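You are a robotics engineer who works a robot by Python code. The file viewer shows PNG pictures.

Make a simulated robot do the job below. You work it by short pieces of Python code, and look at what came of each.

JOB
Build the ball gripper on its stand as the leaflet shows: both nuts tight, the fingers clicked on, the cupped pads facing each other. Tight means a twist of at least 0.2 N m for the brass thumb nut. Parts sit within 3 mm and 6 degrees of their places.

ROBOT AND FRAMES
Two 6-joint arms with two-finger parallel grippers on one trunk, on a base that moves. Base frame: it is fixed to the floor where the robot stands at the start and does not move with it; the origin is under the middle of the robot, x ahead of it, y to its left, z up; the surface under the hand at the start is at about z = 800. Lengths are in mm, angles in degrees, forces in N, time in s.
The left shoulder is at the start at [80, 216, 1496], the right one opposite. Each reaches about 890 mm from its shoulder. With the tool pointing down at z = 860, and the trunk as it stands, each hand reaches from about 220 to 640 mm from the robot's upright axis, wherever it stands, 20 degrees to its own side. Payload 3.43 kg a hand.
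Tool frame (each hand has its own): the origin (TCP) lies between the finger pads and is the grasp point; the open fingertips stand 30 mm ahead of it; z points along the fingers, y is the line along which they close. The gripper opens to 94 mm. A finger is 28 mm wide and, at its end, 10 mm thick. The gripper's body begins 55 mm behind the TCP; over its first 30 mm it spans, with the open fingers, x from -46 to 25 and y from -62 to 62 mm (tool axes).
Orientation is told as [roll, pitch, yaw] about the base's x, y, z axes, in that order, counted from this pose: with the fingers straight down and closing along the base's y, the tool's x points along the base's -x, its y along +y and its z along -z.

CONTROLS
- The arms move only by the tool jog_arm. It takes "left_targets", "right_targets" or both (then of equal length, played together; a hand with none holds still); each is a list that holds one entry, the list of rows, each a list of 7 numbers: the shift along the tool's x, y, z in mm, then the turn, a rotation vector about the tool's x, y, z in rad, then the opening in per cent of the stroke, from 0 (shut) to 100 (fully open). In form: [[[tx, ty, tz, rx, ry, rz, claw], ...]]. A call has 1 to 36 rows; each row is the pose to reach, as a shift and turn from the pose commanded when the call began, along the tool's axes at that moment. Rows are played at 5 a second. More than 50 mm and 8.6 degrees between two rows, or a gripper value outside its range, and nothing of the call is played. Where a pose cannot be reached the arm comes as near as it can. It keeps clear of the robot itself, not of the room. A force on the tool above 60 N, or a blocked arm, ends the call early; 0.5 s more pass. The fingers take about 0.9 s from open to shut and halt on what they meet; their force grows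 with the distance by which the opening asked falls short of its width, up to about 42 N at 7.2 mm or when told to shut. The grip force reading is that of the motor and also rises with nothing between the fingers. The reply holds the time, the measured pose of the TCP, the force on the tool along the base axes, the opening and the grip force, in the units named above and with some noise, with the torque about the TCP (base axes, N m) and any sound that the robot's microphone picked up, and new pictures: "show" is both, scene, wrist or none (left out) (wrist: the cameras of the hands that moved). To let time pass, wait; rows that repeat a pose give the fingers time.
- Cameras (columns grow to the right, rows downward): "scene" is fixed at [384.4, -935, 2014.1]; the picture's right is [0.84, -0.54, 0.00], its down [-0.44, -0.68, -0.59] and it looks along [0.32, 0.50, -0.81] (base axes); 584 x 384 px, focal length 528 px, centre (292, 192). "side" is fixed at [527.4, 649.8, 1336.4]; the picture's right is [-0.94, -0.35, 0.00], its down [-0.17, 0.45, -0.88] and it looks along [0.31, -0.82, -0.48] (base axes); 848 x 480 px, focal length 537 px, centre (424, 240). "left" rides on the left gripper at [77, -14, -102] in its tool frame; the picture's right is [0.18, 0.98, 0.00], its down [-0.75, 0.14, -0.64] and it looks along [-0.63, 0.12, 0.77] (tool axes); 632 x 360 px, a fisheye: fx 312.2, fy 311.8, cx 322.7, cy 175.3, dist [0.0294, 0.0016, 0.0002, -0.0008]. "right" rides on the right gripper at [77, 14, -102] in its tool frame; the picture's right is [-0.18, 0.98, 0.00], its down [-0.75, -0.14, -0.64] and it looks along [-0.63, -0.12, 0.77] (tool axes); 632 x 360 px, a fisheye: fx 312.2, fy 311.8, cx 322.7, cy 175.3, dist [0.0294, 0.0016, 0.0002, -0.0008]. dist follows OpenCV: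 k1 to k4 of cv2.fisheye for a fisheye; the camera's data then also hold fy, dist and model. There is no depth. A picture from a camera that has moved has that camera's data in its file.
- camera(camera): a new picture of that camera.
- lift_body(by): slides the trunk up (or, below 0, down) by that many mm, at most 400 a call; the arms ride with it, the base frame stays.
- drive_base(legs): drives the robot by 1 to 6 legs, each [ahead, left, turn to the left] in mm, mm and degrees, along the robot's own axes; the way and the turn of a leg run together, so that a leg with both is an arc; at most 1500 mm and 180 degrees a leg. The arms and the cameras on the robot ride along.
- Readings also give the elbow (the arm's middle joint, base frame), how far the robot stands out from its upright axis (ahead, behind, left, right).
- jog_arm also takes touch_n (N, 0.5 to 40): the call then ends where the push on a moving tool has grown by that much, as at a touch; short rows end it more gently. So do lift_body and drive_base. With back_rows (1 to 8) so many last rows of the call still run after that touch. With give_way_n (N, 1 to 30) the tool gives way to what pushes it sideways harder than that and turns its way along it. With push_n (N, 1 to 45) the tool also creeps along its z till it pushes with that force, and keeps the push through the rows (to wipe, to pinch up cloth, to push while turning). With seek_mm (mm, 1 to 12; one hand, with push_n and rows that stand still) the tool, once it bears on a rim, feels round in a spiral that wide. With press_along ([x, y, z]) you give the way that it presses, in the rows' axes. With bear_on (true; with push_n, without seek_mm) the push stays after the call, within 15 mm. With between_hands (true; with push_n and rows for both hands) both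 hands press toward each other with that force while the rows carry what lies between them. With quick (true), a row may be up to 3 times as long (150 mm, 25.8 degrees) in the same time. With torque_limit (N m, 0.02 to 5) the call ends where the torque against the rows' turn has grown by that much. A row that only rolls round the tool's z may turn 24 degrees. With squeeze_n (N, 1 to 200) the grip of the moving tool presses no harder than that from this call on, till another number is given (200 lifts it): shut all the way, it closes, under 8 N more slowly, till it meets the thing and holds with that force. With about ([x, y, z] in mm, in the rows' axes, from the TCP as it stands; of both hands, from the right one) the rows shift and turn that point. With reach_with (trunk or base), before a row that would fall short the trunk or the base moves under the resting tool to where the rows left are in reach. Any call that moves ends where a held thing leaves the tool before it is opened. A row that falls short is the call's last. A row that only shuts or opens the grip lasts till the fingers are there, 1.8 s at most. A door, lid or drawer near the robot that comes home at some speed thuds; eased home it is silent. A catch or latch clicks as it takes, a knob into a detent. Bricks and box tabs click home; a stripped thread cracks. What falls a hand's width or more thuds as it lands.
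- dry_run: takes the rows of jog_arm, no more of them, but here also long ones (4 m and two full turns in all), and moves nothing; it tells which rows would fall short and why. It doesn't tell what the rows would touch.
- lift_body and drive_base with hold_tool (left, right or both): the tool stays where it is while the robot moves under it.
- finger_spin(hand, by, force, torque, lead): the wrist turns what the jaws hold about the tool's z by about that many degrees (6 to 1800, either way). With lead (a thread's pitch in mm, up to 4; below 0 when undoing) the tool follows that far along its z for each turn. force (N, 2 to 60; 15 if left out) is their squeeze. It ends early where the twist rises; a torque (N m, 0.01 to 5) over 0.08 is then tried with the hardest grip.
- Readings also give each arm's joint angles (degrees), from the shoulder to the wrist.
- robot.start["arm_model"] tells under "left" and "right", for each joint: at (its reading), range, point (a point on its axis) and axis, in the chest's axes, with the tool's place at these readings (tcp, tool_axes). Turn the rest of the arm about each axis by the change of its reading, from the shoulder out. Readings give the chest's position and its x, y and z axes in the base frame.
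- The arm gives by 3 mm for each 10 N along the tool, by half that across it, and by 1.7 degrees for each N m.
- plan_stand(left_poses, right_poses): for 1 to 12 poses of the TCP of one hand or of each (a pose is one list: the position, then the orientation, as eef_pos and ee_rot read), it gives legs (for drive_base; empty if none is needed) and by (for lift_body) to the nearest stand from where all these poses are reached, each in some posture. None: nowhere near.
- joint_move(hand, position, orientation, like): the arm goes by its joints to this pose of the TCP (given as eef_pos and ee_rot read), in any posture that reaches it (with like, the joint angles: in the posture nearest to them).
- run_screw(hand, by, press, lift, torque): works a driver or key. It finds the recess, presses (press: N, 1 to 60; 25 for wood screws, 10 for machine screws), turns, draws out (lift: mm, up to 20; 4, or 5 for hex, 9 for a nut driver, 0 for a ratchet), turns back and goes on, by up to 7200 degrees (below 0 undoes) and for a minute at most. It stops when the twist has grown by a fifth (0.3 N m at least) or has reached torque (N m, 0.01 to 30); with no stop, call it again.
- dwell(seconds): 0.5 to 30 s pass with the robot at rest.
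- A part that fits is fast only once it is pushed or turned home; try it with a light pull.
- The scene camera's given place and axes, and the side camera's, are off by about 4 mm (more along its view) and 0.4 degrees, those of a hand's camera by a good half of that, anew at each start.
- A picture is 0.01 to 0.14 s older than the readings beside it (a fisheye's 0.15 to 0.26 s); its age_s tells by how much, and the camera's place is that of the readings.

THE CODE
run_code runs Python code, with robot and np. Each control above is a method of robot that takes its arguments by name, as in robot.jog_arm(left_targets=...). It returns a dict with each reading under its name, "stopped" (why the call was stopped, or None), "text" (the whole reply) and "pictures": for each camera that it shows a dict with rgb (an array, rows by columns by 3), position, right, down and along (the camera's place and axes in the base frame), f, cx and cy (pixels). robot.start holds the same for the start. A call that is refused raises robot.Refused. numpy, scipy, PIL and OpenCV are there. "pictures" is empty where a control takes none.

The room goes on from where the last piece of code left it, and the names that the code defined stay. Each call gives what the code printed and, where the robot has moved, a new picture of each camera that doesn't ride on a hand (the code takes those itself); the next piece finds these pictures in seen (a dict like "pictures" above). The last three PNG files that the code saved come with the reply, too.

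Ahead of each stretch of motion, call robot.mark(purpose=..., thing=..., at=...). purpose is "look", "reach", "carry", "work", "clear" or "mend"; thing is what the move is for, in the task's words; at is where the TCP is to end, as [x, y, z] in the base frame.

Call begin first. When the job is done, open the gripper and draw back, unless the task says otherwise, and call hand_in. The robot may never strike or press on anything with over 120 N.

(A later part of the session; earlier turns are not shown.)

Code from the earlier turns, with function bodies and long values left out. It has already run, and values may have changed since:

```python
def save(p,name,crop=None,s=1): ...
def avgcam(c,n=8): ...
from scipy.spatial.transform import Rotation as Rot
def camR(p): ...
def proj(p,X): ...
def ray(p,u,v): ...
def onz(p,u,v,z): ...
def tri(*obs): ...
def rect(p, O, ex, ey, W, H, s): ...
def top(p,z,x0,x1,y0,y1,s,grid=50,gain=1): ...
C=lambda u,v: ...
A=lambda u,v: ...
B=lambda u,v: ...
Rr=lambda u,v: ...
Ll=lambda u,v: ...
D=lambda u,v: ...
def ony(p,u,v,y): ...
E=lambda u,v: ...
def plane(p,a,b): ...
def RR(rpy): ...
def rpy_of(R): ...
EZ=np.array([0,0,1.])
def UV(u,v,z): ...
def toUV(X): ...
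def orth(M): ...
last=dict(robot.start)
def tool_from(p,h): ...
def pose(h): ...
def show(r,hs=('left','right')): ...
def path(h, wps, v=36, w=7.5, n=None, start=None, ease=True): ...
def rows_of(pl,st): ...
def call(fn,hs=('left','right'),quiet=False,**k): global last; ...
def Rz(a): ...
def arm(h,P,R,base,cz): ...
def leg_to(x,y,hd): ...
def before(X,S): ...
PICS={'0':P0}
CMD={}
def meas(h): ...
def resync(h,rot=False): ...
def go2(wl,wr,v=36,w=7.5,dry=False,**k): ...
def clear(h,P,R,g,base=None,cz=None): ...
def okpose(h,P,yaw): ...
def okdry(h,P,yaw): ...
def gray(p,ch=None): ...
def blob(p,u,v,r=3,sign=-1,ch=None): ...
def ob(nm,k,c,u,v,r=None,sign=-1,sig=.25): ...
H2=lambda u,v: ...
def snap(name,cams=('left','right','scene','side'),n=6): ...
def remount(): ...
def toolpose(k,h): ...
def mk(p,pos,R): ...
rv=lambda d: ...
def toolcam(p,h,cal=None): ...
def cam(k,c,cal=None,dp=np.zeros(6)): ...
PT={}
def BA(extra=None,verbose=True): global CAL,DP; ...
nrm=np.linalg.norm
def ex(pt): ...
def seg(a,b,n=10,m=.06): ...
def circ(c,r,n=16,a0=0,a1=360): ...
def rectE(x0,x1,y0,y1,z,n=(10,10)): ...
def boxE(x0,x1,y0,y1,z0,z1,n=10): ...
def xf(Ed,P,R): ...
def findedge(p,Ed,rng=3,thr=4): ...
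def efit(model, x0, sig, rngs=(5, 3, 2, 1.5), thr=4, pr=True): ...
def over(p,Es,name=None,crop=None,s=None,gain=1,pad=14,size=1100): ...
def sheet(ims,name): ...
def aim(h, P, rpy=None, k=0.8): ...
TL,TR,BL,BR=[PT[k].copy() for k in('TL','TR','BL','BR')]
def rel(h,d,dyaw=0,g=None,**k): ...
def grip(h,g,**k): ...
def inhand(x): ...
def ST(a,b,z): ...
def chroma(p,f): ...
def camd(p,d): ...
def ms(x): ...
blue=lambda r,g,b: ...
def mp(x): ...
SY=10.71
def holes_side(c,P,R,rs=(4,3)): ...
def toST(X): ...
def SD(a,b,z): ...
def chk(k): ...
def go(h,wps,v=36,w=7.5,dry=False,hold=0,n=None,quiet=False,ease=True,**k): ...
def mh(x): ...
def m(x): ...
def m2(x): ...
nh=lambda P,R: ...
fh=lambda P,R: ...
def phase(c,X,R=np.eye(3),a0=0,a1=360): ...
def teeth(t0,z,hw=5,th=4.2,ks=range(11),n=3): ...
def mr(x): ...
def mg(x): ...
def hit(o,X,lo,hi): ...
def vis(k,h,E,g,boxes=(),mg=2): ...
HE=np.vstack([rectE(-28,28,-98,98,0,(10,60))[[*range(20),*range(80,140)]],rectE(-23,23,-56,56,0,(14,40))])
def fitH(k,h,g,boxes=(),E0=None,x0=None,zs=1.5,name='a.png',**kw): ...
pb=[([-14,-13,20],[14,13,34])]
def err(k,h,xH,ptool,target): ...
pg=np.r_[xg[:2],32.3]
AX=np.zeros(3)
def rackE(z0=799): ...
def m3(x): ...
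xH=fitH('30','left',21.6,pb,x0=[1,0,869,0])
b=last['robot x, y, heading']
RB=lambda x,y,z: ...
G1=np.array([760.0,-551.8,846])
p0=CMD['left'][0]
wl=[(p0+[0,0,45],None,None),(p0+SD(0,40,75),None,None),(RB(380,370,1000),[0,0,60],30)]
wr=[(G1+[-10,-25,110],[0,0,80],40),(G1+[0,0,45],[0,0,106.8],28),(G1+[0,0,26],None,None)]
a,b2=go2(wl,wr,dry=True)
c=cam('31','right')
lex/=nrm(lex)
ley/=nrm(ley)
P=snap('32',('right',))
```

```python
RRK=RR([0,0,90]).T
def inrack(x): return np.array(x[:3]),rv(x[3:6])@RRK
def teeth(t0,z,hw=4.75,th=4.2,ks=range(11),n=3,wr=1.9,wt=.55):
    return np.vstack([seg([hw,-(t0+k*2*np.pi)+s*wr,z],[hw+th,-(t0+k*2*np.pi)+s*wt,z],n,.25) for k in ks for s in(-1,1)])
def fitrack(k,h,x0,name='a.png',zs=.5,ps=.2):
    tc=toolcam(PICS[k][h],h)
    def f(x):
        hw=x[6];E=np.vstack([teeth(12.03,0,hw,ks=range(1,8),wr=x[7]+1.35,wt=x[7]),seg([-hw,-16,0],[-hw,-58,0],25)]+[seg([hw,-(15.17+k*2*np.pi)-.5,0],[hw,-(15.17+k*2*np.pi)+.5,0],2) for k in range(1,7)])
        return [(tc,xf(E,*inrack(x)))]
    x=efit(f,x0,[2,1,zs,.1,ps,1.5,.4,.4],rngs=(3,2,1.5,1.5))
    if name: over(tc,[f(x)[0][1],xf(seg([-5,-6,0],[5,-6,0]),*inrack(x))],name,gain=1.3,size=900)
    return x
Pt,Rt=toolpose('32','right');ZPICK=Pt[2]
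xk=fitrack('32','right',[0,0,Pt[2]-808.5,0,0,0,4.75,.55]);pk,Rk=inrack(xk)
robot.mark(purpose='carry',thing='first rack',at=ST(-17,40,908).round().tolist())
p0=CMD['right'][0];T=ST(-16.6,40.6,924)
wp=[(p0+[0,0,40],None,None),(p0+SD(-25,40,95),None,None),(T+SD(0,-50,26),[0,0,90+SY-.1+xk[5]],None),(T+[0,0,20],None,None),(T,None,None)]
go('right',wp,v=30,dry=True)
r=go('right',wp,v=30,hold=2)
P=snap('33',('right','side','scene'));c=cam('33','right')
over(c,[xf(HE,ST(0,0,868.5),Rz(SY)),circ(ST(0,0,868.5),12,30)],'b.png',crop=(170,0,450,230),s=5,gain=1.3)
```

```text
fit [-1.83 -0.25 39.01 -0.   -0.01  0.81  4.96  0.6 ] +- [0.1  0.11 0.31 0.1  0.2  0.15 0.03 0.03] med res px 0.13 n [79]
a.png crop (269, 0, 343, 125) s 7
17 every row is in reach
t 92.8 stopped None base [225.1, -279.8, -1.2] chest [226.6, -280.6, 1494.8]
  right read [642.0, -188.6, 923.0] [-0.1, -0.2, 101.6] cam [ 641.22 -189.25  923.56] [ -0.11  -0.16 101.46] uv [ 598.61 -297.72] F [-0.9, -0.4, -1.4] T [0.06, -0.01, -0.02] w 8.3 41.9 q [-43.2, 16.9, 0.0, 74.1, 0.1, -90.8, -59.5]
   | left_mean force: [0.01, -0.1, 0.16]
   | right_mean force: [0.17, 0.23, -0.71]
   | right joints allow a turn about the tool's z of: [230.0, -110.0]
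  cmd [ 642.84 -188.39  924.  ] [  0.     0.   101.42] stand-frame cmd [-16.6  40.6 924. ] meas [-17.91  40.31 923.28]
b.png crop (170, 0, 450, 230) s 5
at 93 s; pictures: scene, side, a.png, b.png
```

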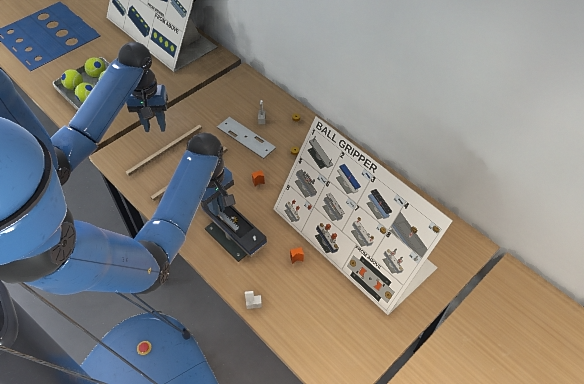

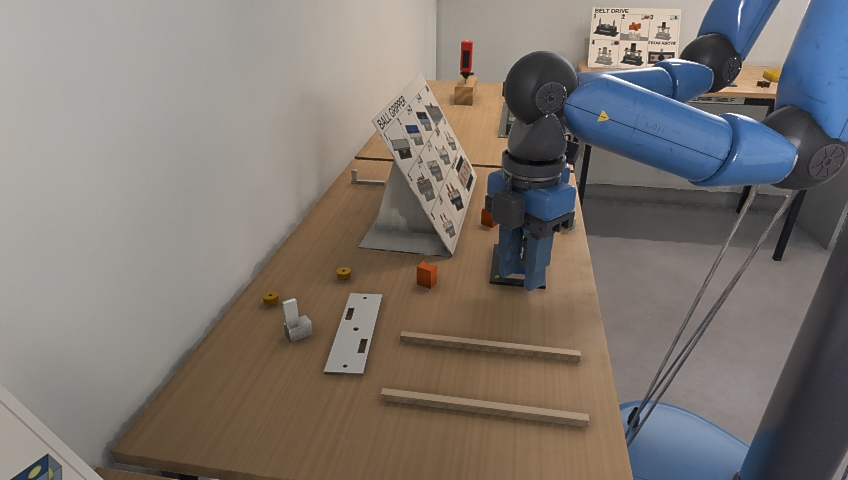

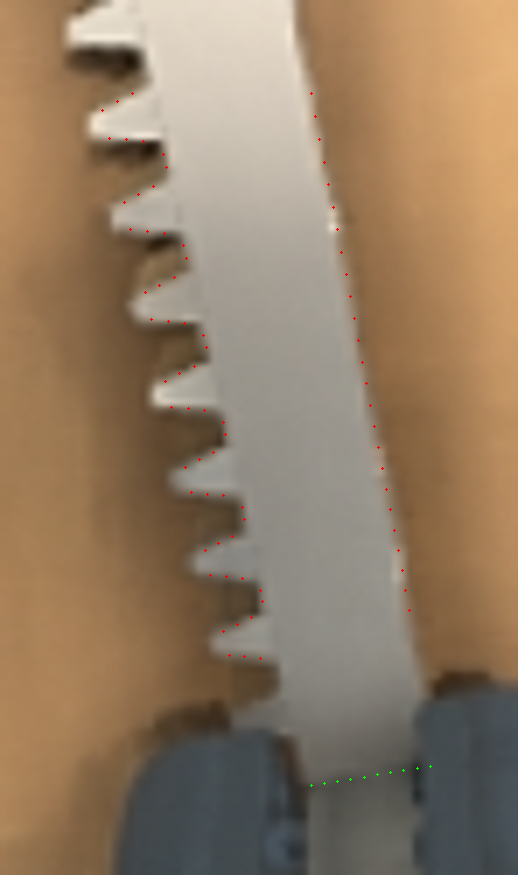

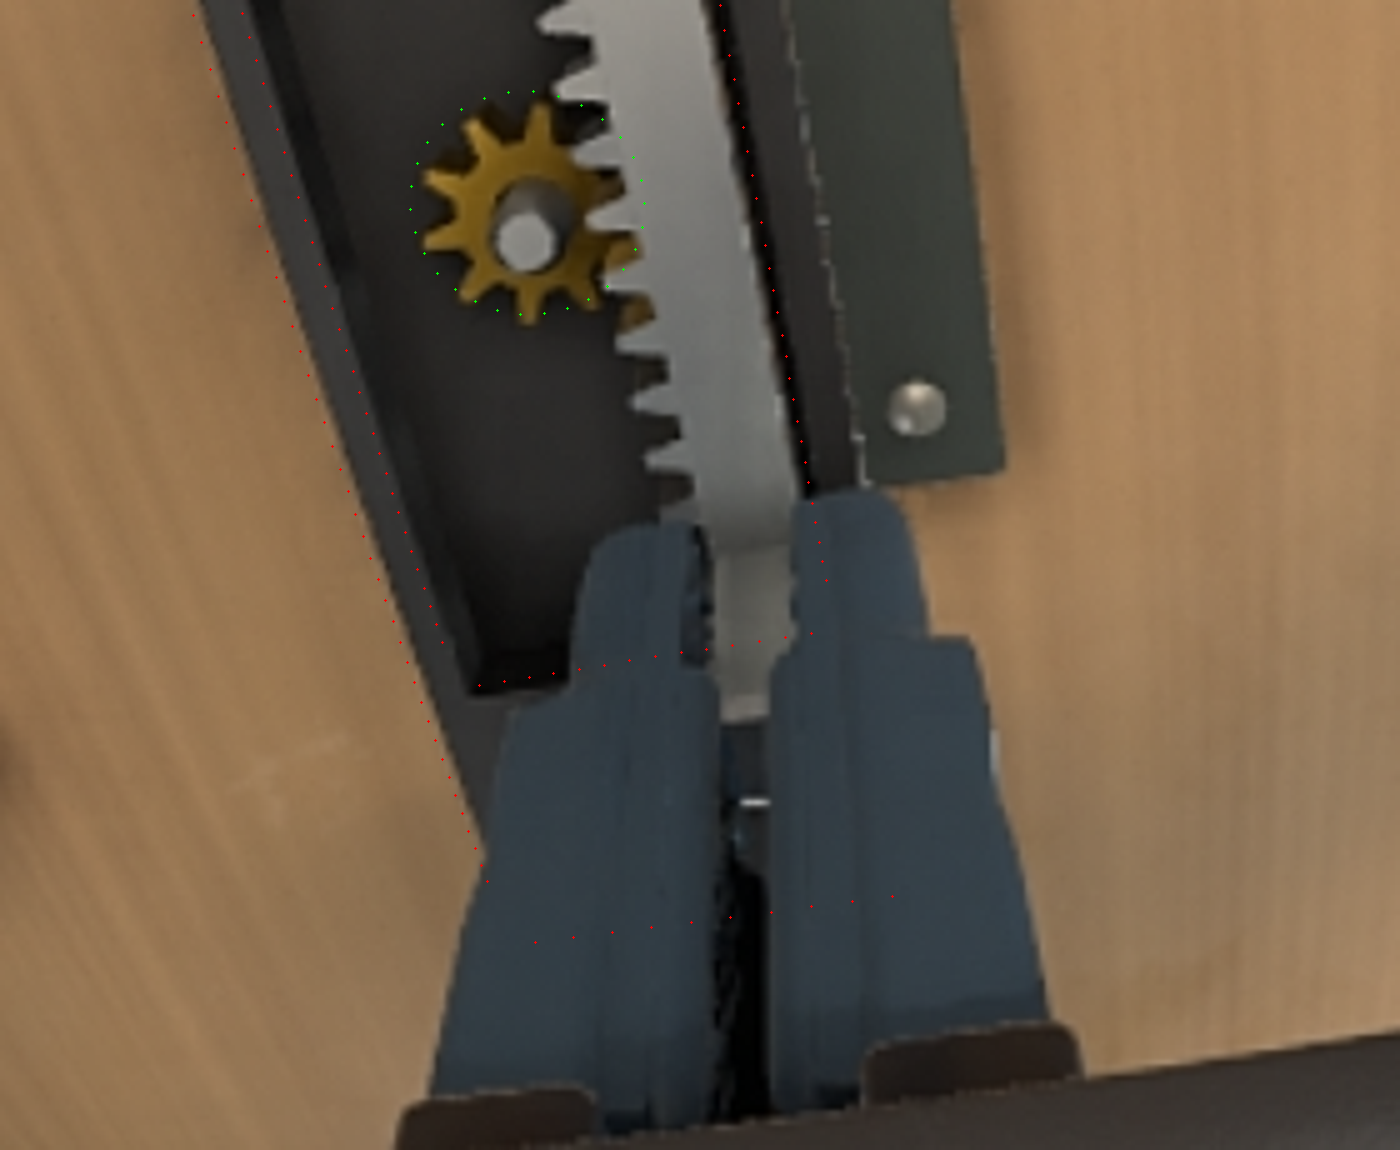

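```python
HE2=np.vstack([seg([28,-40,0],[28,98,0],50),seg([23,-40,0],[23,56,0],40),seg([-23,-40,0],[-23,56,0],40),seg([-28,-40,0],[-28,56,0],40),seg([-23,56,0],[23,56,0],30)])
def gearE(ph_,r0=7.6,r1=11.8,w0=1.55,w1=.6): return np.vstack([xf(seg([r0,s*w0,0],[r1,s*w1,0],4,.25),np.zeros(3),Rz(ph_+36*k)) for k in range(10) for s in(-1,1)])
def mesh(k,h,side,ph0=1.5,name='a.png'):
    # side=+1: front rack, -1: back rack
    global xk,pk,Rk,xH,xG
    xk=fitrack(k,h,xk,None,zs=.3,ps=.5);pk,Rk=inrack(xk);c=cam(k,h);Pt,Rt=toolpose(k,h)
    bx=[([-10,-11 ,pk[2]-1],[80,5.3,pk[2]+10])]
    xH=fitH(k,h,9,bx,xf(HE2,np.zeros(3),Rz(0 if side>0 else 180)),[0,0,868.5,-.1],zs=.7,name=None)
    Hp=ST(*xH[:3]);HR=Rz(SY+xH[3]);E0=xf(gearE(ph0),Hp,HR);ok=vis(k,h,E0,9,bx)
    f=lambda x:[(c,xf(gearE(x[3],w0=x[4]+.95,w1=x[4]),Hp+HR@x[:3],HR)[ok])]
    xG=efit(f,[0,0,-.5,ph0,.6],[1,1,.4,8,.3],rngs=(3,2,1.5,1.5))
    pr=HR.T@(Pt+Rt@pk-Hp);Rr_=HR.T@Rt@Rk;e=Rot.from_matrix(Rr_).as_euler('xyz',degrees=True);gap=pr+Rr_@[0,-40.3,0]
    want=xG[1]-side*10*np.radians((xG[3]+18)%36-18)
    print('rack post',pr,'angles',e,'gap',gap,'tail',pr+Rr_@[0,-78,0],'pinion tooth v',want)
    over(c,[xf(HE2,Hp,HR@Rz(0 if side>0 else 180)),f(xG)[0][1],xf(teeth(12.03,-pr[2]-.5),Pt+Rt@pk,Rt@Rk)],name,crop=(190,0,450,180),s=5,gain=1.3)
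    return pr,e,gap,want
pr,e,gap,want=mesh('33','right',1)
```

```text
fit [-1.81 -0.04 39.02 -0.   -0.08  0.4   5.14  0.6 ] +- [0.11 0.1  0.22 0.1  0.48 0.15 0.03 0.03] med res px 0.14 n [79]
fit [ -0.71   0.01 867.81   0.05] +- [0.04 2.   0.13 0.05] med res px 0.15 n [122]
fit [ 0.52  1.65 -0.45  1.24  0.68] +- [0.09 0.11 0.4  0.22 0.03] med res px 0.1 n [47]
rack post [-17.08  42.25  16.45] angles [ 0.26 -0.1   0.39] gap [-16.81   1.96  16.27] tail [-16.55 -35.74  16.1 ] pinion tooth v 1.4289745180160038
a.png crop (190, 0, 450, 180) s 5
at 93 s; pictures: a.png
```

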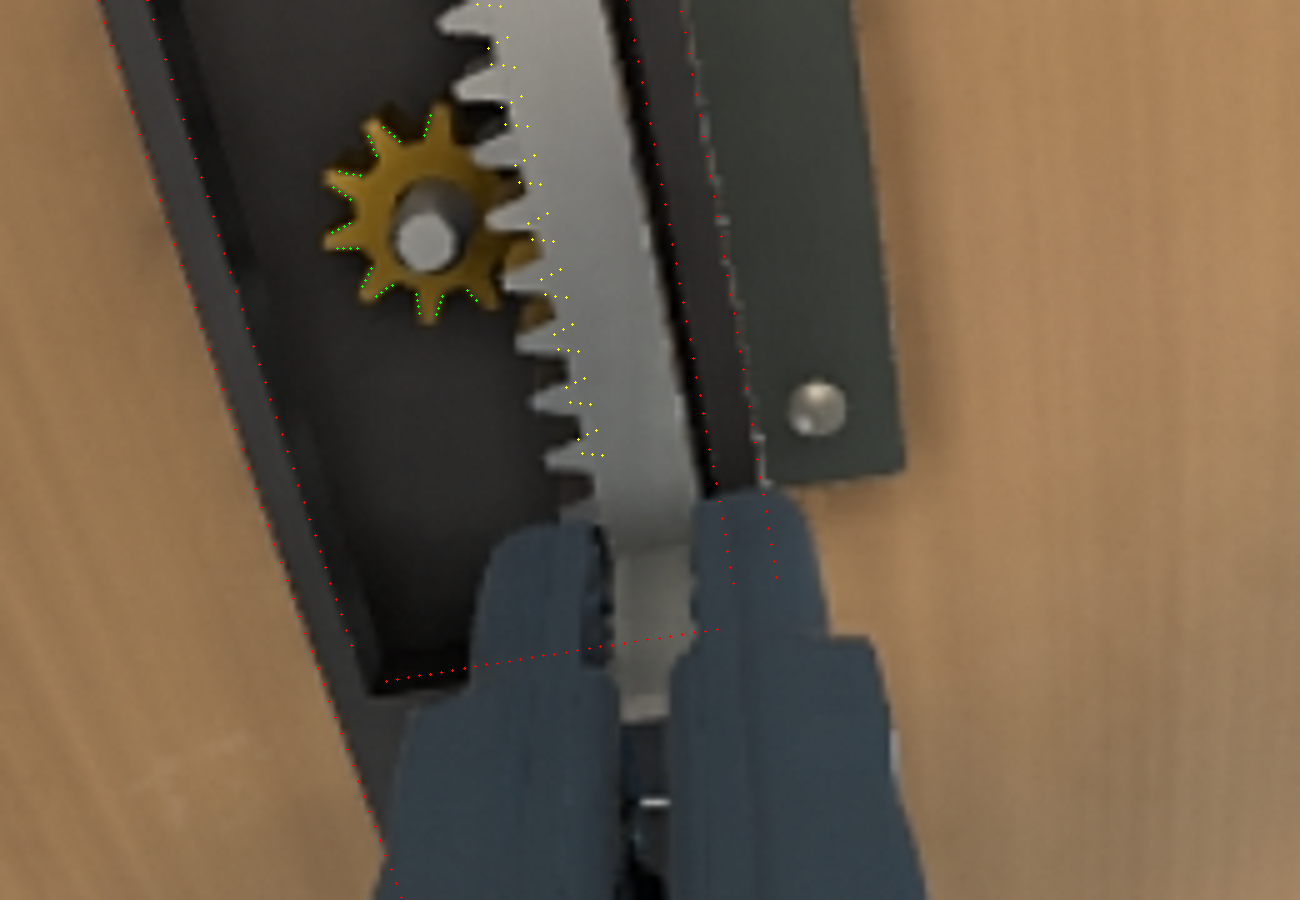

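```python
p0=CMD['right'][0]+SD(0,-.5,0)
r=go('right',[(p0-[0,0,2.5],Rz(-.25)@CMD['right'][1],None),(p0-[0,0,19],None,None)],v=2.2,touch_n=4,hold=1)
HE2=np.vstack([seg([28,-40,0],[28,98,0],50),seg([23,-40,0],[23,56,0],40),seg([-23,-40,0],[-23,56,0],40),seg([-28,-40,0],[-28,56,0],40),seg([14,56,0],[23,56,0],10)])
P=snap('34',('right',));pr,e,gap,want=mesh('34','right',1)
```

```text
t 95.4 stopped stopped in row 10 (right hand): the force on the tool changed by as much as was asked; the commanded pose now lies on the row's line, as far along as the tool got base [225.1, -279.8, -1.2] chest [226.4, -281.1, 1496.2]
  right read [642.0, -188.0, 908.4] [0.2, -0.3, 101.2] cam [ 641.26 -186.46  908.81] [  0.07  -0.3  101.1 ] uv [ 599.14 -294.99] F [-0.2, 1.0, -0.8] T [0.03, 0.04, 0.02] w 8.3 42.5 q [-43.2, 17.4, 0.0, 70.6, 0.2, -87.9, -59.0]
   | right joints allow a turn about the tool's z of: [230.0, -110.0]
   | stopped in row 10 (right hand): the force on the tool changed by as much as was asked; the commanded pose now lies on the row's line, as far along as the tool got
  cmd [ 642.94 -188.88  908.62] [  0.     0.   101.17] stand-frame cmd [-16.6   40.1  908.62] meas [-17.58  41.96 908.6 ]
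fit [-1.83 -0.32 39.   -0.01 -0.28  0.49  4.99  0.62] +- [0.12 0.1  0.22 0.1  0.52 0.15 0.03 0.03] med res px 0.13 n [79]
fit [ -0.78   4.22 868.91   0.12] +- [0.04 0.15 0.11 0.04] med res px 0.13 n [119]
fit [ 0.59 -0.56 -0.5   0.59  0.69] +- [0.09 0.12 0.4  0.17 0.02] med res px 0.1 n [56]
rack post [-16.51  39.82   0.7 ] angles [ 0.58  0.16 -0.16] gap [-16.62  -0.48   0.3 ] tail [-16.73 -38.18  -0.09] pinion tooth v -0.6650775260464956
a.png crop (190, 0, 450, 180) s 5
at 95 s; pictures: scene, side, a.png
```

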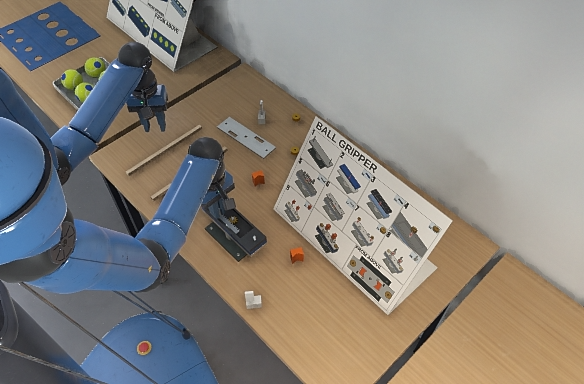

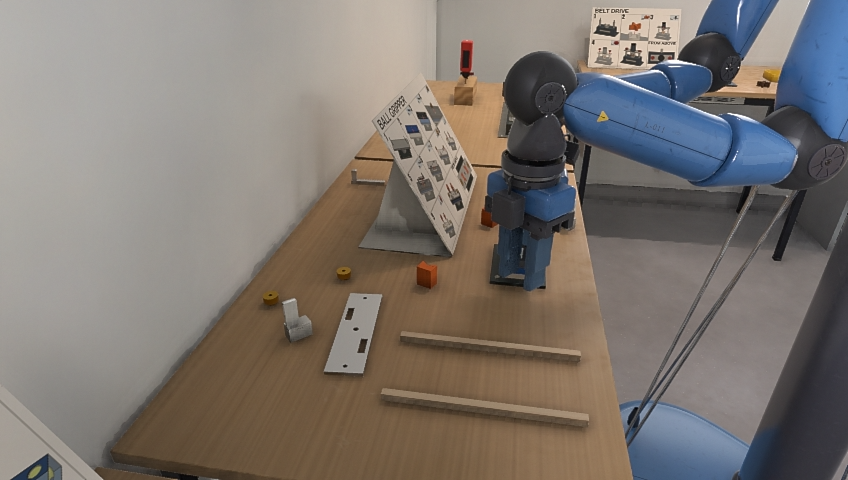

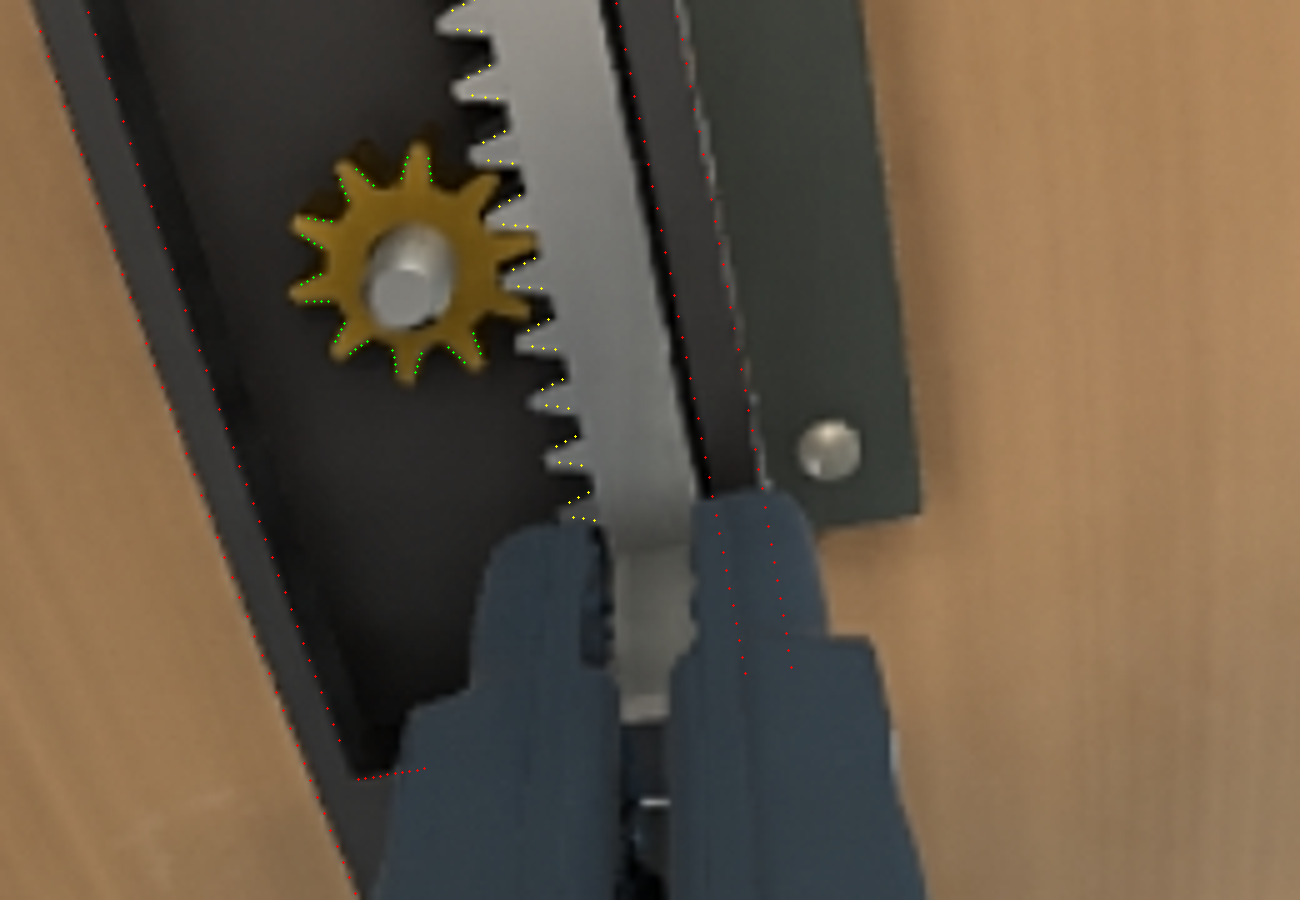

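```python
robot.mark(purpose='clear',thing='first rack',at=RB(440,-330,1020).round().tolist())
r=grip('right',22,quiet=True)
p0=CMD['right'][0]
r=go('right',[(p0+[0,0,45],None,None),(p0+SD(-10,-50,80),None,None),(RB(440,-330,1020),[0,0,40],40)])
P=snap('35',('scene','side'))
c2s,c2c=cam('2','side'),cam('2','scene')
for sa,sb in [((645,480),(770,0)),((675,478),(847,110)),((600,305),(712,0))]:
  n=plane(c2s,sa,sb)
  for ca,cb in [((143,288),(38,65)),((140,288),(66,175)),((230,342),(52,55))]:
    o=[]
    for q in(ca,cb):
        d=ray(c2c,*q);t=((c2s['position']-c2c['position'])@n)/(d@n);o.append(Rz(-55.2).T@(c2c['position']+t*d-[350,-177,0]))
    f=(760-o[0][2])/(o[1][2]-o[0][2]);print(sa,ca,o[0].round(),o[1].round(),'at760',(o[0]+f*(o[1]-o[0])).round())
G2=np.array([1140.4,-473,846]);R2=RR([0,0,14])
for u,v in[(333,-480),(333,-460),(333,-440),(320,-500)]:
    Cc=[*UV(u,v,0)[:2],-68]
    for cz in(1495,1507): print(u,v,cz,[(clear('left',G2+dz*EZ,R2,28,Cc,cz)['fore']) for dz in(0,5,10,20,30,45,60,90)],clear('left',G2,R2,28,Cc,cz))
```

```text
t 99.4 stopped None base [225.1, -279.8, -1.2] chest [226.1, -281.2, 1496.2]
  right read [656.2, -618.8, 1019.4] [-0.2, -0.1, 39.9] cam [ 657.59 -616.17 1021.66] [ 0.06 -0.12 39.87] uv [ 540.61 -721.  ] F [-0.2, 0.2, 0.3] T [-0.01, -0.01, -0.04] w 40.4 0.1 q [17.6, 4.8, 0.0, 107.6, 0.0, -112.3, -58.6]
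   | right joints allow a turn about the tool's z of: [230.0, -110.0]
  cmd [ 658.09 -618.94 1020.  ] [ 0.  0. 40.] stand-frame cmd [ -81.63 -385.28 1020.  ] meas [ -82.53 -383.63 1020.53]
(645, 480) (143, 288) [-170.  178.  273.] [-101.  148. 1340.] at760 [-138.  164.  760.]
(645, 480) (140, 288) [-115.  128.  411.] [  84.  -36. 1308.] at760 [-37.  64. 760.]
(645, 480) (230, 342) [1105. -954. 3865.] [-341.  377. 1116.] at760 [-529.  550.  760.]
(675, 478) (143, 288) [-167.  176.  279.] [-346.  329. 1120.] at760 [-269.  264.  760.]
(675, 478) (140, 288) [-157.  158.  322.] [-200.  150.  951.] at760 [-187.  152.  760.]
(675, 478) (230, 342) [ -563.  1033. -2805.] [-425.  443. 1040.] at760 [-435.  486.  760.]
(600, 305) (143, 288) [ 349. -192. 1383.] [ 106.   -5. 1526.] at760 [ 1410. -1009.   760.]
(600, 305) (140, 288) [ 354. -200. 1402.] [ 289. -170. 1565.] at760 [ 611. -317.  760.]
(600, 305) (230, 342) [200. 124. 247.] [ -17.  120. 1410.] at760 [105. 122. 760.]
333 -480 1495 [8, 8, 8, 10, 13, 19, 25, 38] {'fore': 8, 'elbow': 127, 'hand': 161, 'cam': 88, 'r': 671, 'j6': 67, 'az': 61}
333 -480 1507 [21, 19, 19, 19, 21, 26, 32, 45] {'fore': 21, 'elbow': 139, 'hand': 161, 'cam': 88, 'r': 679, 'j6': 62, 'az': 61}
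333 -460 1495 [14, 13, 13, 14, 17, 21, 27, 41] {'fore': 14, 'elbow': 130, 'hand': 161, 'cam': 88, 'r': 676, 'j6': 65, 'az': 58}
333 -460 1507 [38, 27, 25, 24, 25, 29, 34, 47] {'fore': 38, 'elbow': 155, 'hand': 161, 'cam': 88, 'r': 684, 'j6': 55, 'az': 58}
333 -440 1495 [23, 20, 19, 19, 21, 25, 30, 43] {'fore': 23, 'elbow': 137, 'hand': 161, 'cam': 88, 'r': 681, 'j6': 61, 'az': 56}
333 -440 1507 [37, 41, 36, 30, 30, 33, 38, 50] {'fore': 37, 'elbow': 153, 'hand': 161, 'cam': 88, 'r': 689, 'j6': 55, 'az': 56}
320 -500 1495 [13, 12, 12, 14, 16, 21, 27, 41] {'fore': 13, 'elbow': 134, 'hand': 161, 'cam': 88, 'r': 677, 'j6': 65, 'az': 63}
320 -500 1507 [36, 27, 24, 23, 24, 28, 34, 47] {'fore': 36, 'elbow': 157, 'hand': 161, 'cam': 88, 'r': 684, 'j6': 55, 'az': 63}
at 99 s; pictures: scene, side
```

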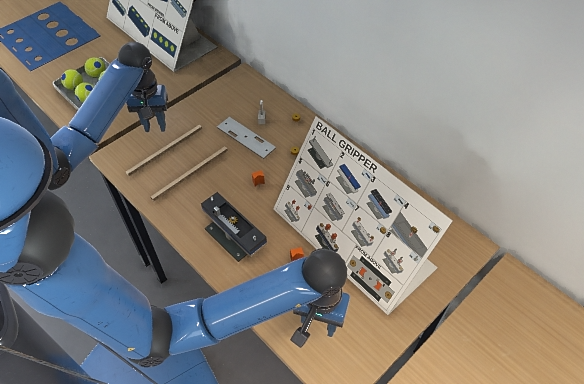

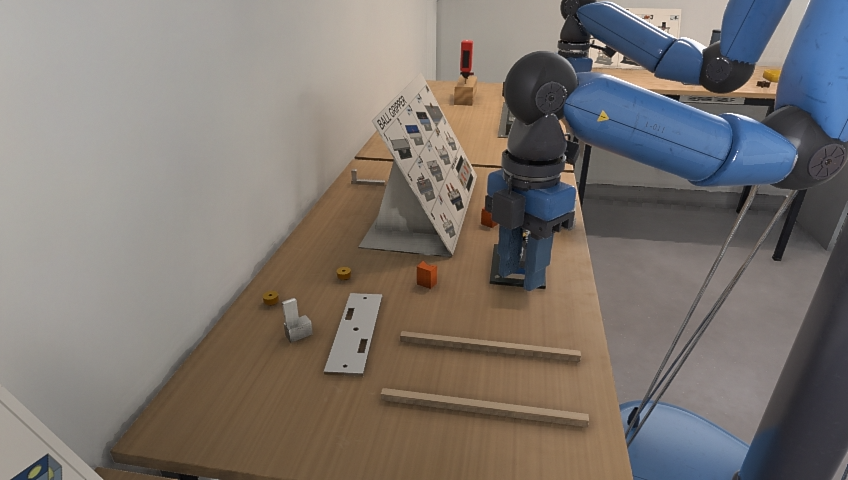

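```python
robot.mark(purpose='reach',thing='second rack',at=[1140,-473,849])
C1=UV(240,-500,0)
r=call('drive_base',legs=[leg_to(C1[0],C1[1],-68)])
C2=UV(317,-518,0)
if not r['stopped']: r=call('drive_base',legs=[leg_to(C2[0],C2[1],-68)])
for h in('left','right'): resync(h,True)
print(toUV(np.array(last['chest position'])))
P=snap('36');save(P['left'],'l.png',s=2)
```

```text
t 103.1 stopped None base [321.6, -448.9, -67.2] chest [324.7, -450.5, 1495.3]
  left read [812.7, -654.7, 1001.0] [0.3, 0.0, -6.0] cam [ 813.8  -655.12 1000.45] [ 0.16  0.08 -6.08] uv [ 687.68 -786.48] F [-0.1, -0.2, -1.4] T [-0.01, 0.02, -0.02] w 30.5 0.1 q [27.3, -1.8, 0.0, 111.7, -0.1, -110.0, 33.8]
  right read [191.6, -982.1, 1018.9] [0.0, 0.1, -26.0] cam [ 192.36 -982.22 1020.44] [ -0.13  -0.06 -26.  ] uv [   18.88 -1000.7 ] F [0.1, 0.0, 0.1] T [0.02, -0.01, -0.02] w 40.4 0.1 q [17.6, 4.9, 0.0, 107.7, 0.0, -112.4, -58.6]
t 104.8 stopped None base [405.8, -454.5, -67.7] chest [410.4, -456.9, 1494.7]
  left read [893.2, -668.0, 996.8] [0.1, 0.3, -6.8] cam [ 894.94 -667.02  999.07] [ 0.23  0.23 -6.85] uv [ 765.51 -812.29] F [0.8, -1.0, -0.7] T [0.0, 0.05, -0.01] w 30.5 0.0 q [27.3, -1.8, 0.0, 111.7, -0.1, -110.0, 33.8]
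  right read [269.2, -987.4, 1020.9] [-0.3, 0.2, -26.8] cam [ 267.82 -986.67 1020.48] [ -0.27   0.22 -26.69] uv [   92.42 -1018.18] F [-0.7, 0.3, -0.4] T [0.0, 0.05, 0.02] w 40.4 0.0 q [17.5, 4.9, 0.0, 107.7, -0.1, -112.4, -58.6]
[ 324.83 -521.22 1494.7 ]
at 105 s; pictures: scene, side, l.png
```

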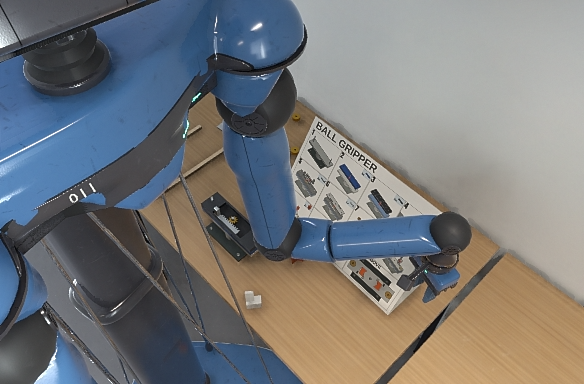

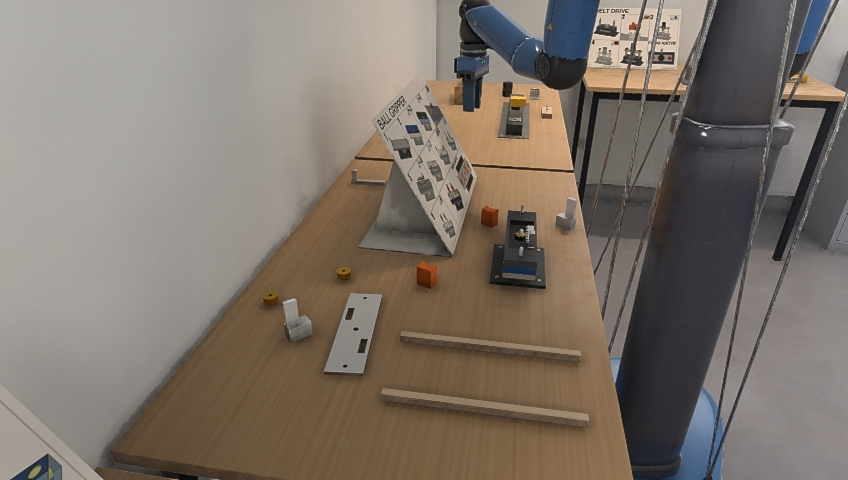

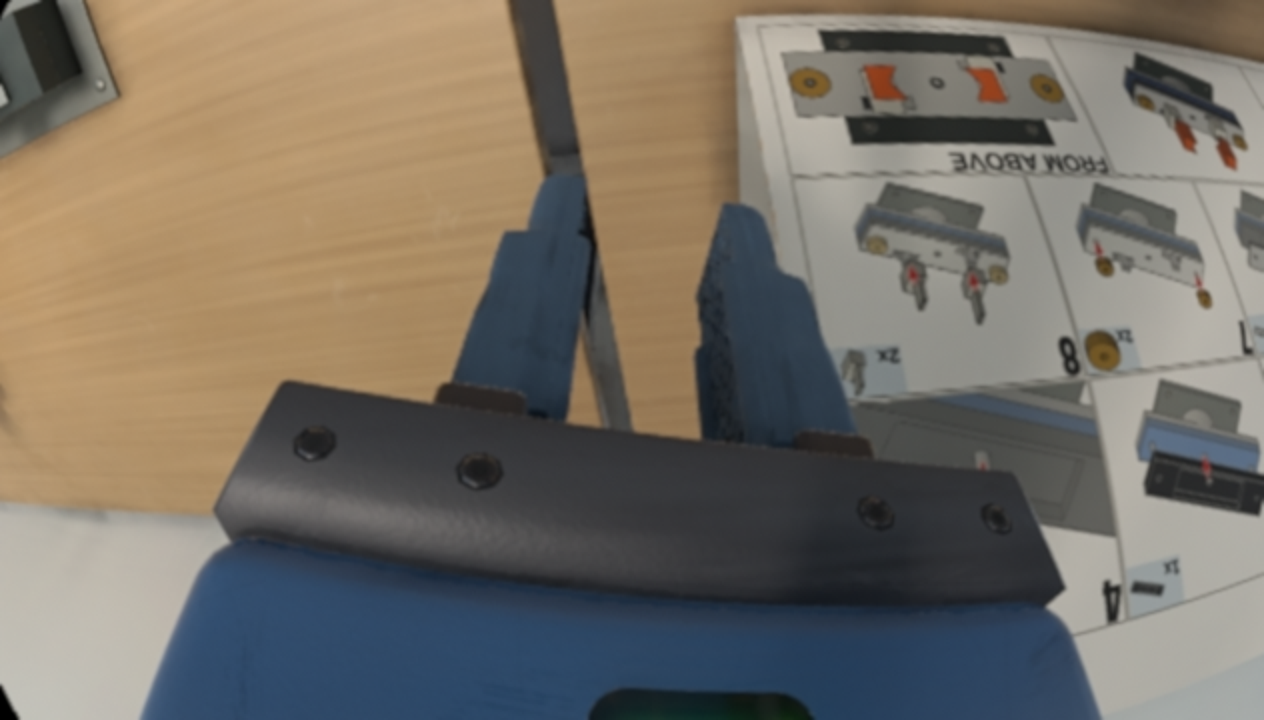

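```python
r=call('lift_body',by=10)
for h in('left','right'): resync(h,True)
print(last['trunk travel left (down, up)'],last['chest axes'])
G2=np.array([1140.4,-473,848])
wp=[(UV(850,-850,1015),[0,0,3],28),(UV(935,-850,1015),[0,0,9],None),(UV(1005,-790,1005),[0,0,14],None),(UV(1036,-690,965),None,None),(UV(1038,-665,925),None,None),(UV(1038,-664,900),None,None)]
pl=go('left',wp,v=28,dry=True)
for x in pl: print(toUV(x[0]),clear('left',*x))
print([clear('left',G2+dz*EZ,R2,28) for dz in(0,10,20,35)])
```

```text
t 105.7 stopped None base [405.8, -454.5, -67.7] chest [401.6, -457.0, 1505.5]
  left read [888.5, -667.9, 1009.8] [0.1, 0.1, -6.8] cam [ 889.53 -667.23 1010.47] [ 0.17 -0.01 -6.82] uv [ 760.15 -811.55] F [0.5, -0.2, -0.1] T [0.01, -0.03, 0.02] w 30.5 0.0 q [27.3, -1.8, 0.0, 111.6, -0.1, -109.9, 33.7]
  right read [263.3, -986.2, 1030.0] [-0.1, 0.0, -26.8] cam [ 264.82 -986.27 1031.04] [ -0.19  -0.12 -26.83] uv [   89.53 -1017.27] F [0.0, -0.2, 0.1] T [0.0, -0.03, -0.02] w 40.4 0.1 q [17.6, 4.8, 0.0, 107.6, -0.1, -112.3, -58.6]
[-837.0, 3.0] [[0.3771, -0.9262, 0.0004], [0.9262, 0.3771, 0.001], [-0.0011, 0.0, 1.0]]
18 every row is in reach
[ 770.86 -816.56 1010.74] {'fore': 158, 'elbow': 257, 'hand': 50, 'cam': 193, 'r': 452, 'j6': 110, 'az': 28}
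[ 795.92 -827.15 1012.09] {'fore': 146, 'elbow': 244, 'hand': 41, 'cam': 176, 'r': 470, 'j6': 110, 'az': 29}
[ 820.98 -837.74 1013.44] {'fore': 135, 'elbow': 230, 'hand': 38, 'cam': 161, 'r': 489, 'j6': 109, 'az': 31}
[ 846.44 -846.38 1014.54] {'fore': 124, 'elbow': 218, 'hand': 29, 'cam': 147, 'r': 508, 'j6': 108, 'az': 33}
[ 872.93 -850.   1015.  ] {'fore': 114, 'elbow': 206, 'hand': 32, 'cam': 131, 'r': 526, 'j6': 107, 'az': 35}
[ 900.17 -850.   1015.  ] {'fore': 105, 'elbow': 195, 'hand': 28, 'cam': 116, 'r': 543, 'j6': 105, 'az': 37}
[ 926.51 -847.62 1014.6 ] {'fore': 99, 'elbow': 184, 'hand': 27, 'cam': 103, 'r': 560, 'j6': 104, 'az': 39}
[ 949.7  -836.93 1012.82] {'fore': 93, 'elbow': 175, 'hand': 37, 'cam': 88, 'r': 571, 'j6': 102, 'az': 42}
[ 970.39 -819.67 1009.94] {'fore': 89, 'elbow': 168, 'hand': 53, 'cam': 71, 'r': 579, 'j6': 101, 'az': 45}
[ 990.59 -801.86 1006.82] {'fore': 86, 'elbow': 161, 'hand': 72, 'cam': 60, 'r': 588, 'j6': 100, 'az': 48}
[1005.82 -781.5  1001.11] {'fore': 81, 'elbow': 157, 'hand': 86, 'cam': 49, 'r': 594, 'j6': 98, 'az': 51}
[1014.92 -758.    992.2 ] {'fore': 75, 'elbow': 154, 'hand': 96, 'cam': 40, 'r': 597, 'j6': 97, 'az': 54}
[1022.45 -733.7   982.48] {'fore': 69, 'elbow': 152, 'hand': 105, 'cam': 38, 'r': 600, 'j6': 96, 'az': 57}
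[1029.96 -709.44  972.69] {'fore': 63, 'elbow': 150, 'hand': 110, 'cam': 40, 'r': 604, 'j6': 94, 'az': 59}
[1035.17 -688.73  958.12] {'fore': 56, 'elbow': 148, 'hand': 114, 'cam': 40, 'r': 611, 'j6': 91, 'az': 62}
[1037.32 -673.44  937.02] {'fore': 45, 'elbow': 147, 'hand': 119, 'cam': 43, 'r': 622, 'j6': 87, 'az': 64}
[1038.   -664.49  912.25] {'fore': 32, 'elbow': 145, 'hand': 127, 'cam': 52, 'r': 635, 'j6': 82, 'az': 65}
[1038. -664.  900.] {'fore': 27, 'elbow': 144, 'hand': 132, 'cam': 58, 'r': 643, 'j6': 80, 'az': 65}
[{'fore': 19, 'elbow': 141, 'hand': 160, 'cam': 87, 'r': 678, 'j6': 63, 'az': 65}, {'fore': 18, 'elbow': 140, 'hand': 155, 'cam': 82, 'r': 672, 'j6': 67, 'az': 65}, {'fore': 19, 'elbow': 140, 'hand': 150, 'cam': 77, 'r': 665, 'j6': 71, 'az': 65}, {'fore': 22, 'elbow': 141, 'hand': 143, 'cam': 69, 'r': 656, 'j6': 75, 'az': 65}]
at 106 s; pictures: scene, side
```

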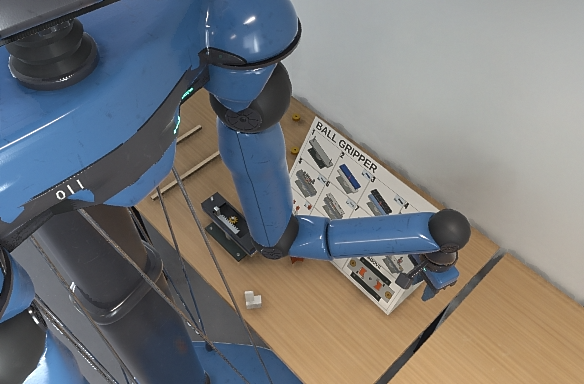

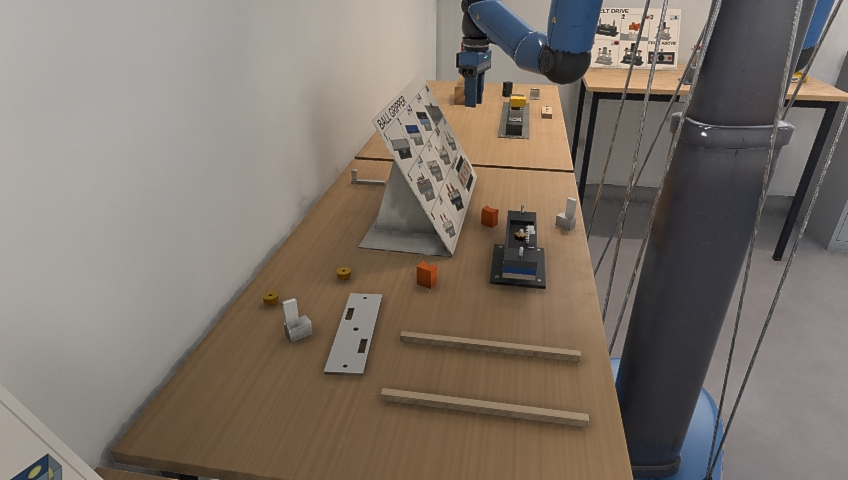

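```python
CMD['left']=(CMD['left'][0]+[1.5,0,-.5],CMD['left'][1])
wp[-1]=(UV(1039,-664,885),None,None)
r=go('left',wp,v=26,hold=3)
P=snap('37');c=cam('37','left')
over(c,[xf(E,[1140.4,-473,0],Rz(-76)) for E in rackE(798.5)],'a.png',crop=(0,0,632,360),s=2,gain=1.3)
```

```text
t 110.3 stopped None base [405.7, -454.5, -67.7] chest [402.9, -457.6, 1504.8]
  left read [1137.7, -473.7, 887.2] [0.1, 0.2, 14.1] cam [1138.04 -472.66  887.54] [ 0.14  0.08 13.99] uv [1038.67 -663.1 ] F [1.0, 0.1, -0.4] T [0.0, -0.02, -0.01] w 27.5 0.1 q [65.0, 28.5, 0.0, 47.5, -0.1, -76.1, 16.9]
   | left_mean force: [-0.24, 0.07, -0.07]
   | right_mean force: [-0.07, -0.1, -0.27]
   | left joints allow a turn about the tool's z of: [190.0, -150.0]
  cmd [1138.52 -473.49  885.  ] [ 0.  0. 14.] stand-frame cmd [ 417.46 -331.65  885.  ] meas [ 416.88 -331.22  887.37]
a.png crop (0, 0, 632, 360) s 2
at 110 s; pictures: scene, side, a.png
```

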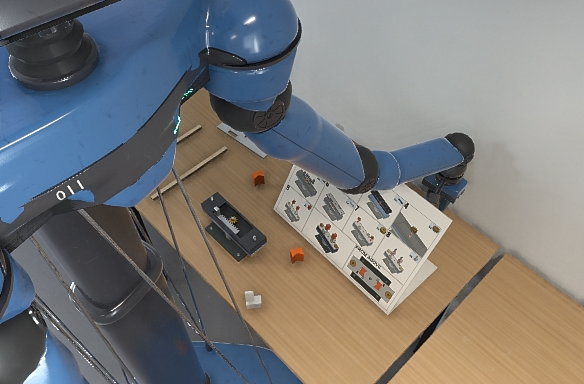

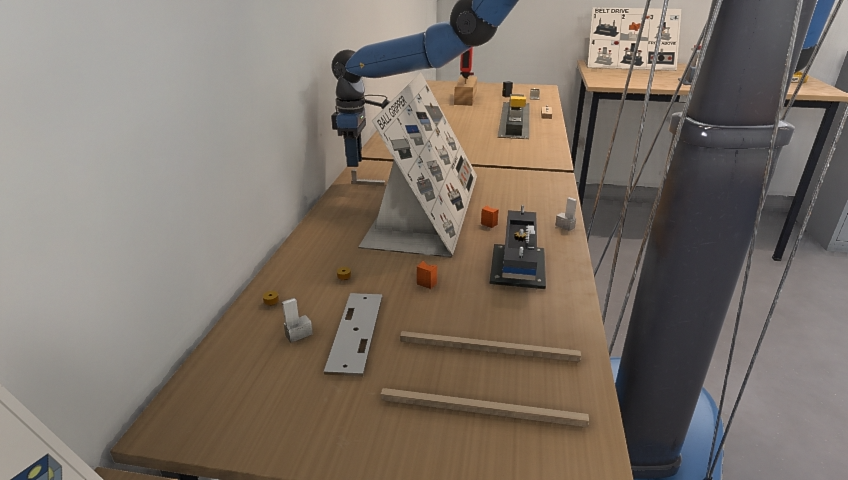

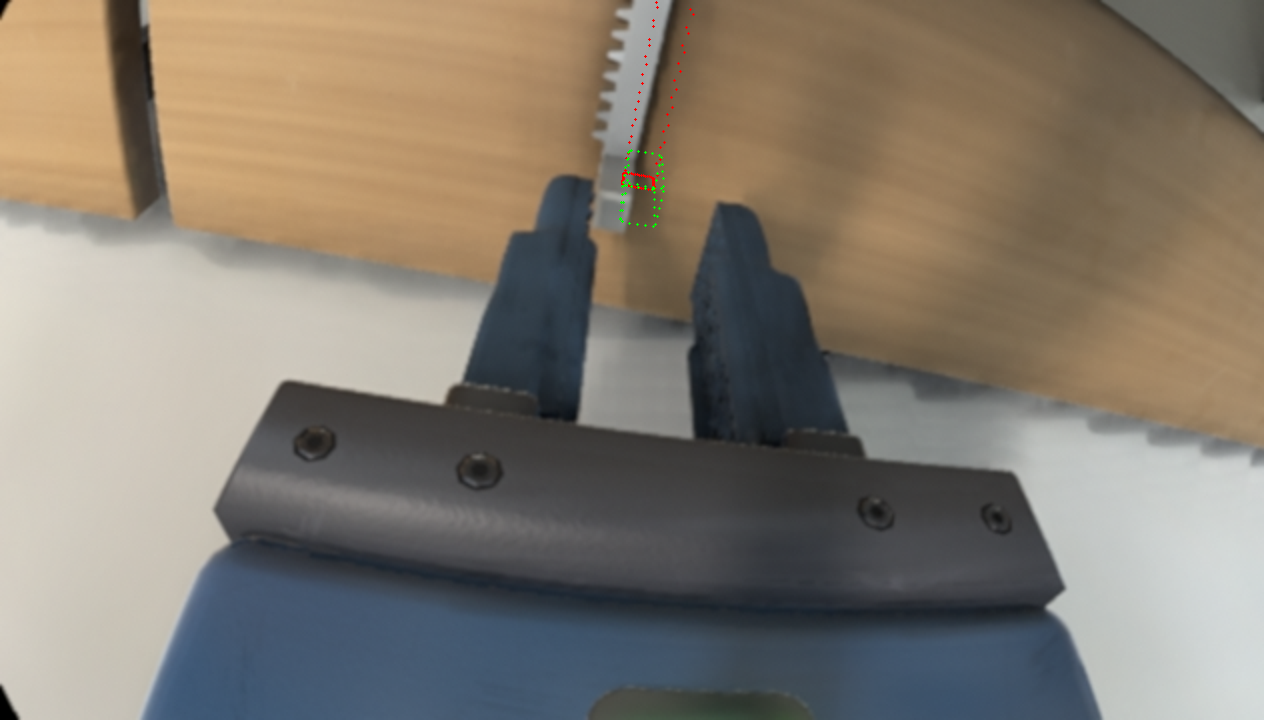

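```python
X=onz(c,*H2(612,213),833.6);print(X)
def m4(x):
    E=np.vstack([teeth(12.03,x[3],5,ks=range(1,7)),seg([-5,-10,x[3]],[-5,-55,x[3]],25),rectE(-4.8,4.8,-5.8,5.8,x[3]+25.5,(5,5))])
    return [(c,xf(E,np.r_[x[:2],0],Rz(x[2])))]
x4=efit(m4,[X[0],X[1],-76,808],[2,2,3,.5],rngs=(3,2,1.5,1.5));over(c,m4(x4)[0][1],'a.png',size=800)
G2=np.r_[x4[:2],848.5]+Rz(x4[2])@[0,-2,0];R2=RR([0,0,x4[2]+90]);print(toUV(G2),clear('left',G2,R2,28))
G=aim('left',G2,k=1)
go('left',[(G+[0,0,22],R2,None),(G,None,None)],v=10,dry=True);
```

```text
[1145.68 -479.58  833.6 ]
fit [1145.34 -480.01  -77.42  808.39] +- [0.09 0.07 0.12 0.29] med res px 0.18 n [81]
a.png crop (280, 0, 347, 129) s 6
[1042.59 -671.7   848.5 ] {'fore': 24, 'elbow': 143, 'hand': 163, 'cam': 88, 'r': 680, 'j6': 62, 'az': 64}
6 every row is in reach
at 110 s; pictures: scene, side, a.png
```

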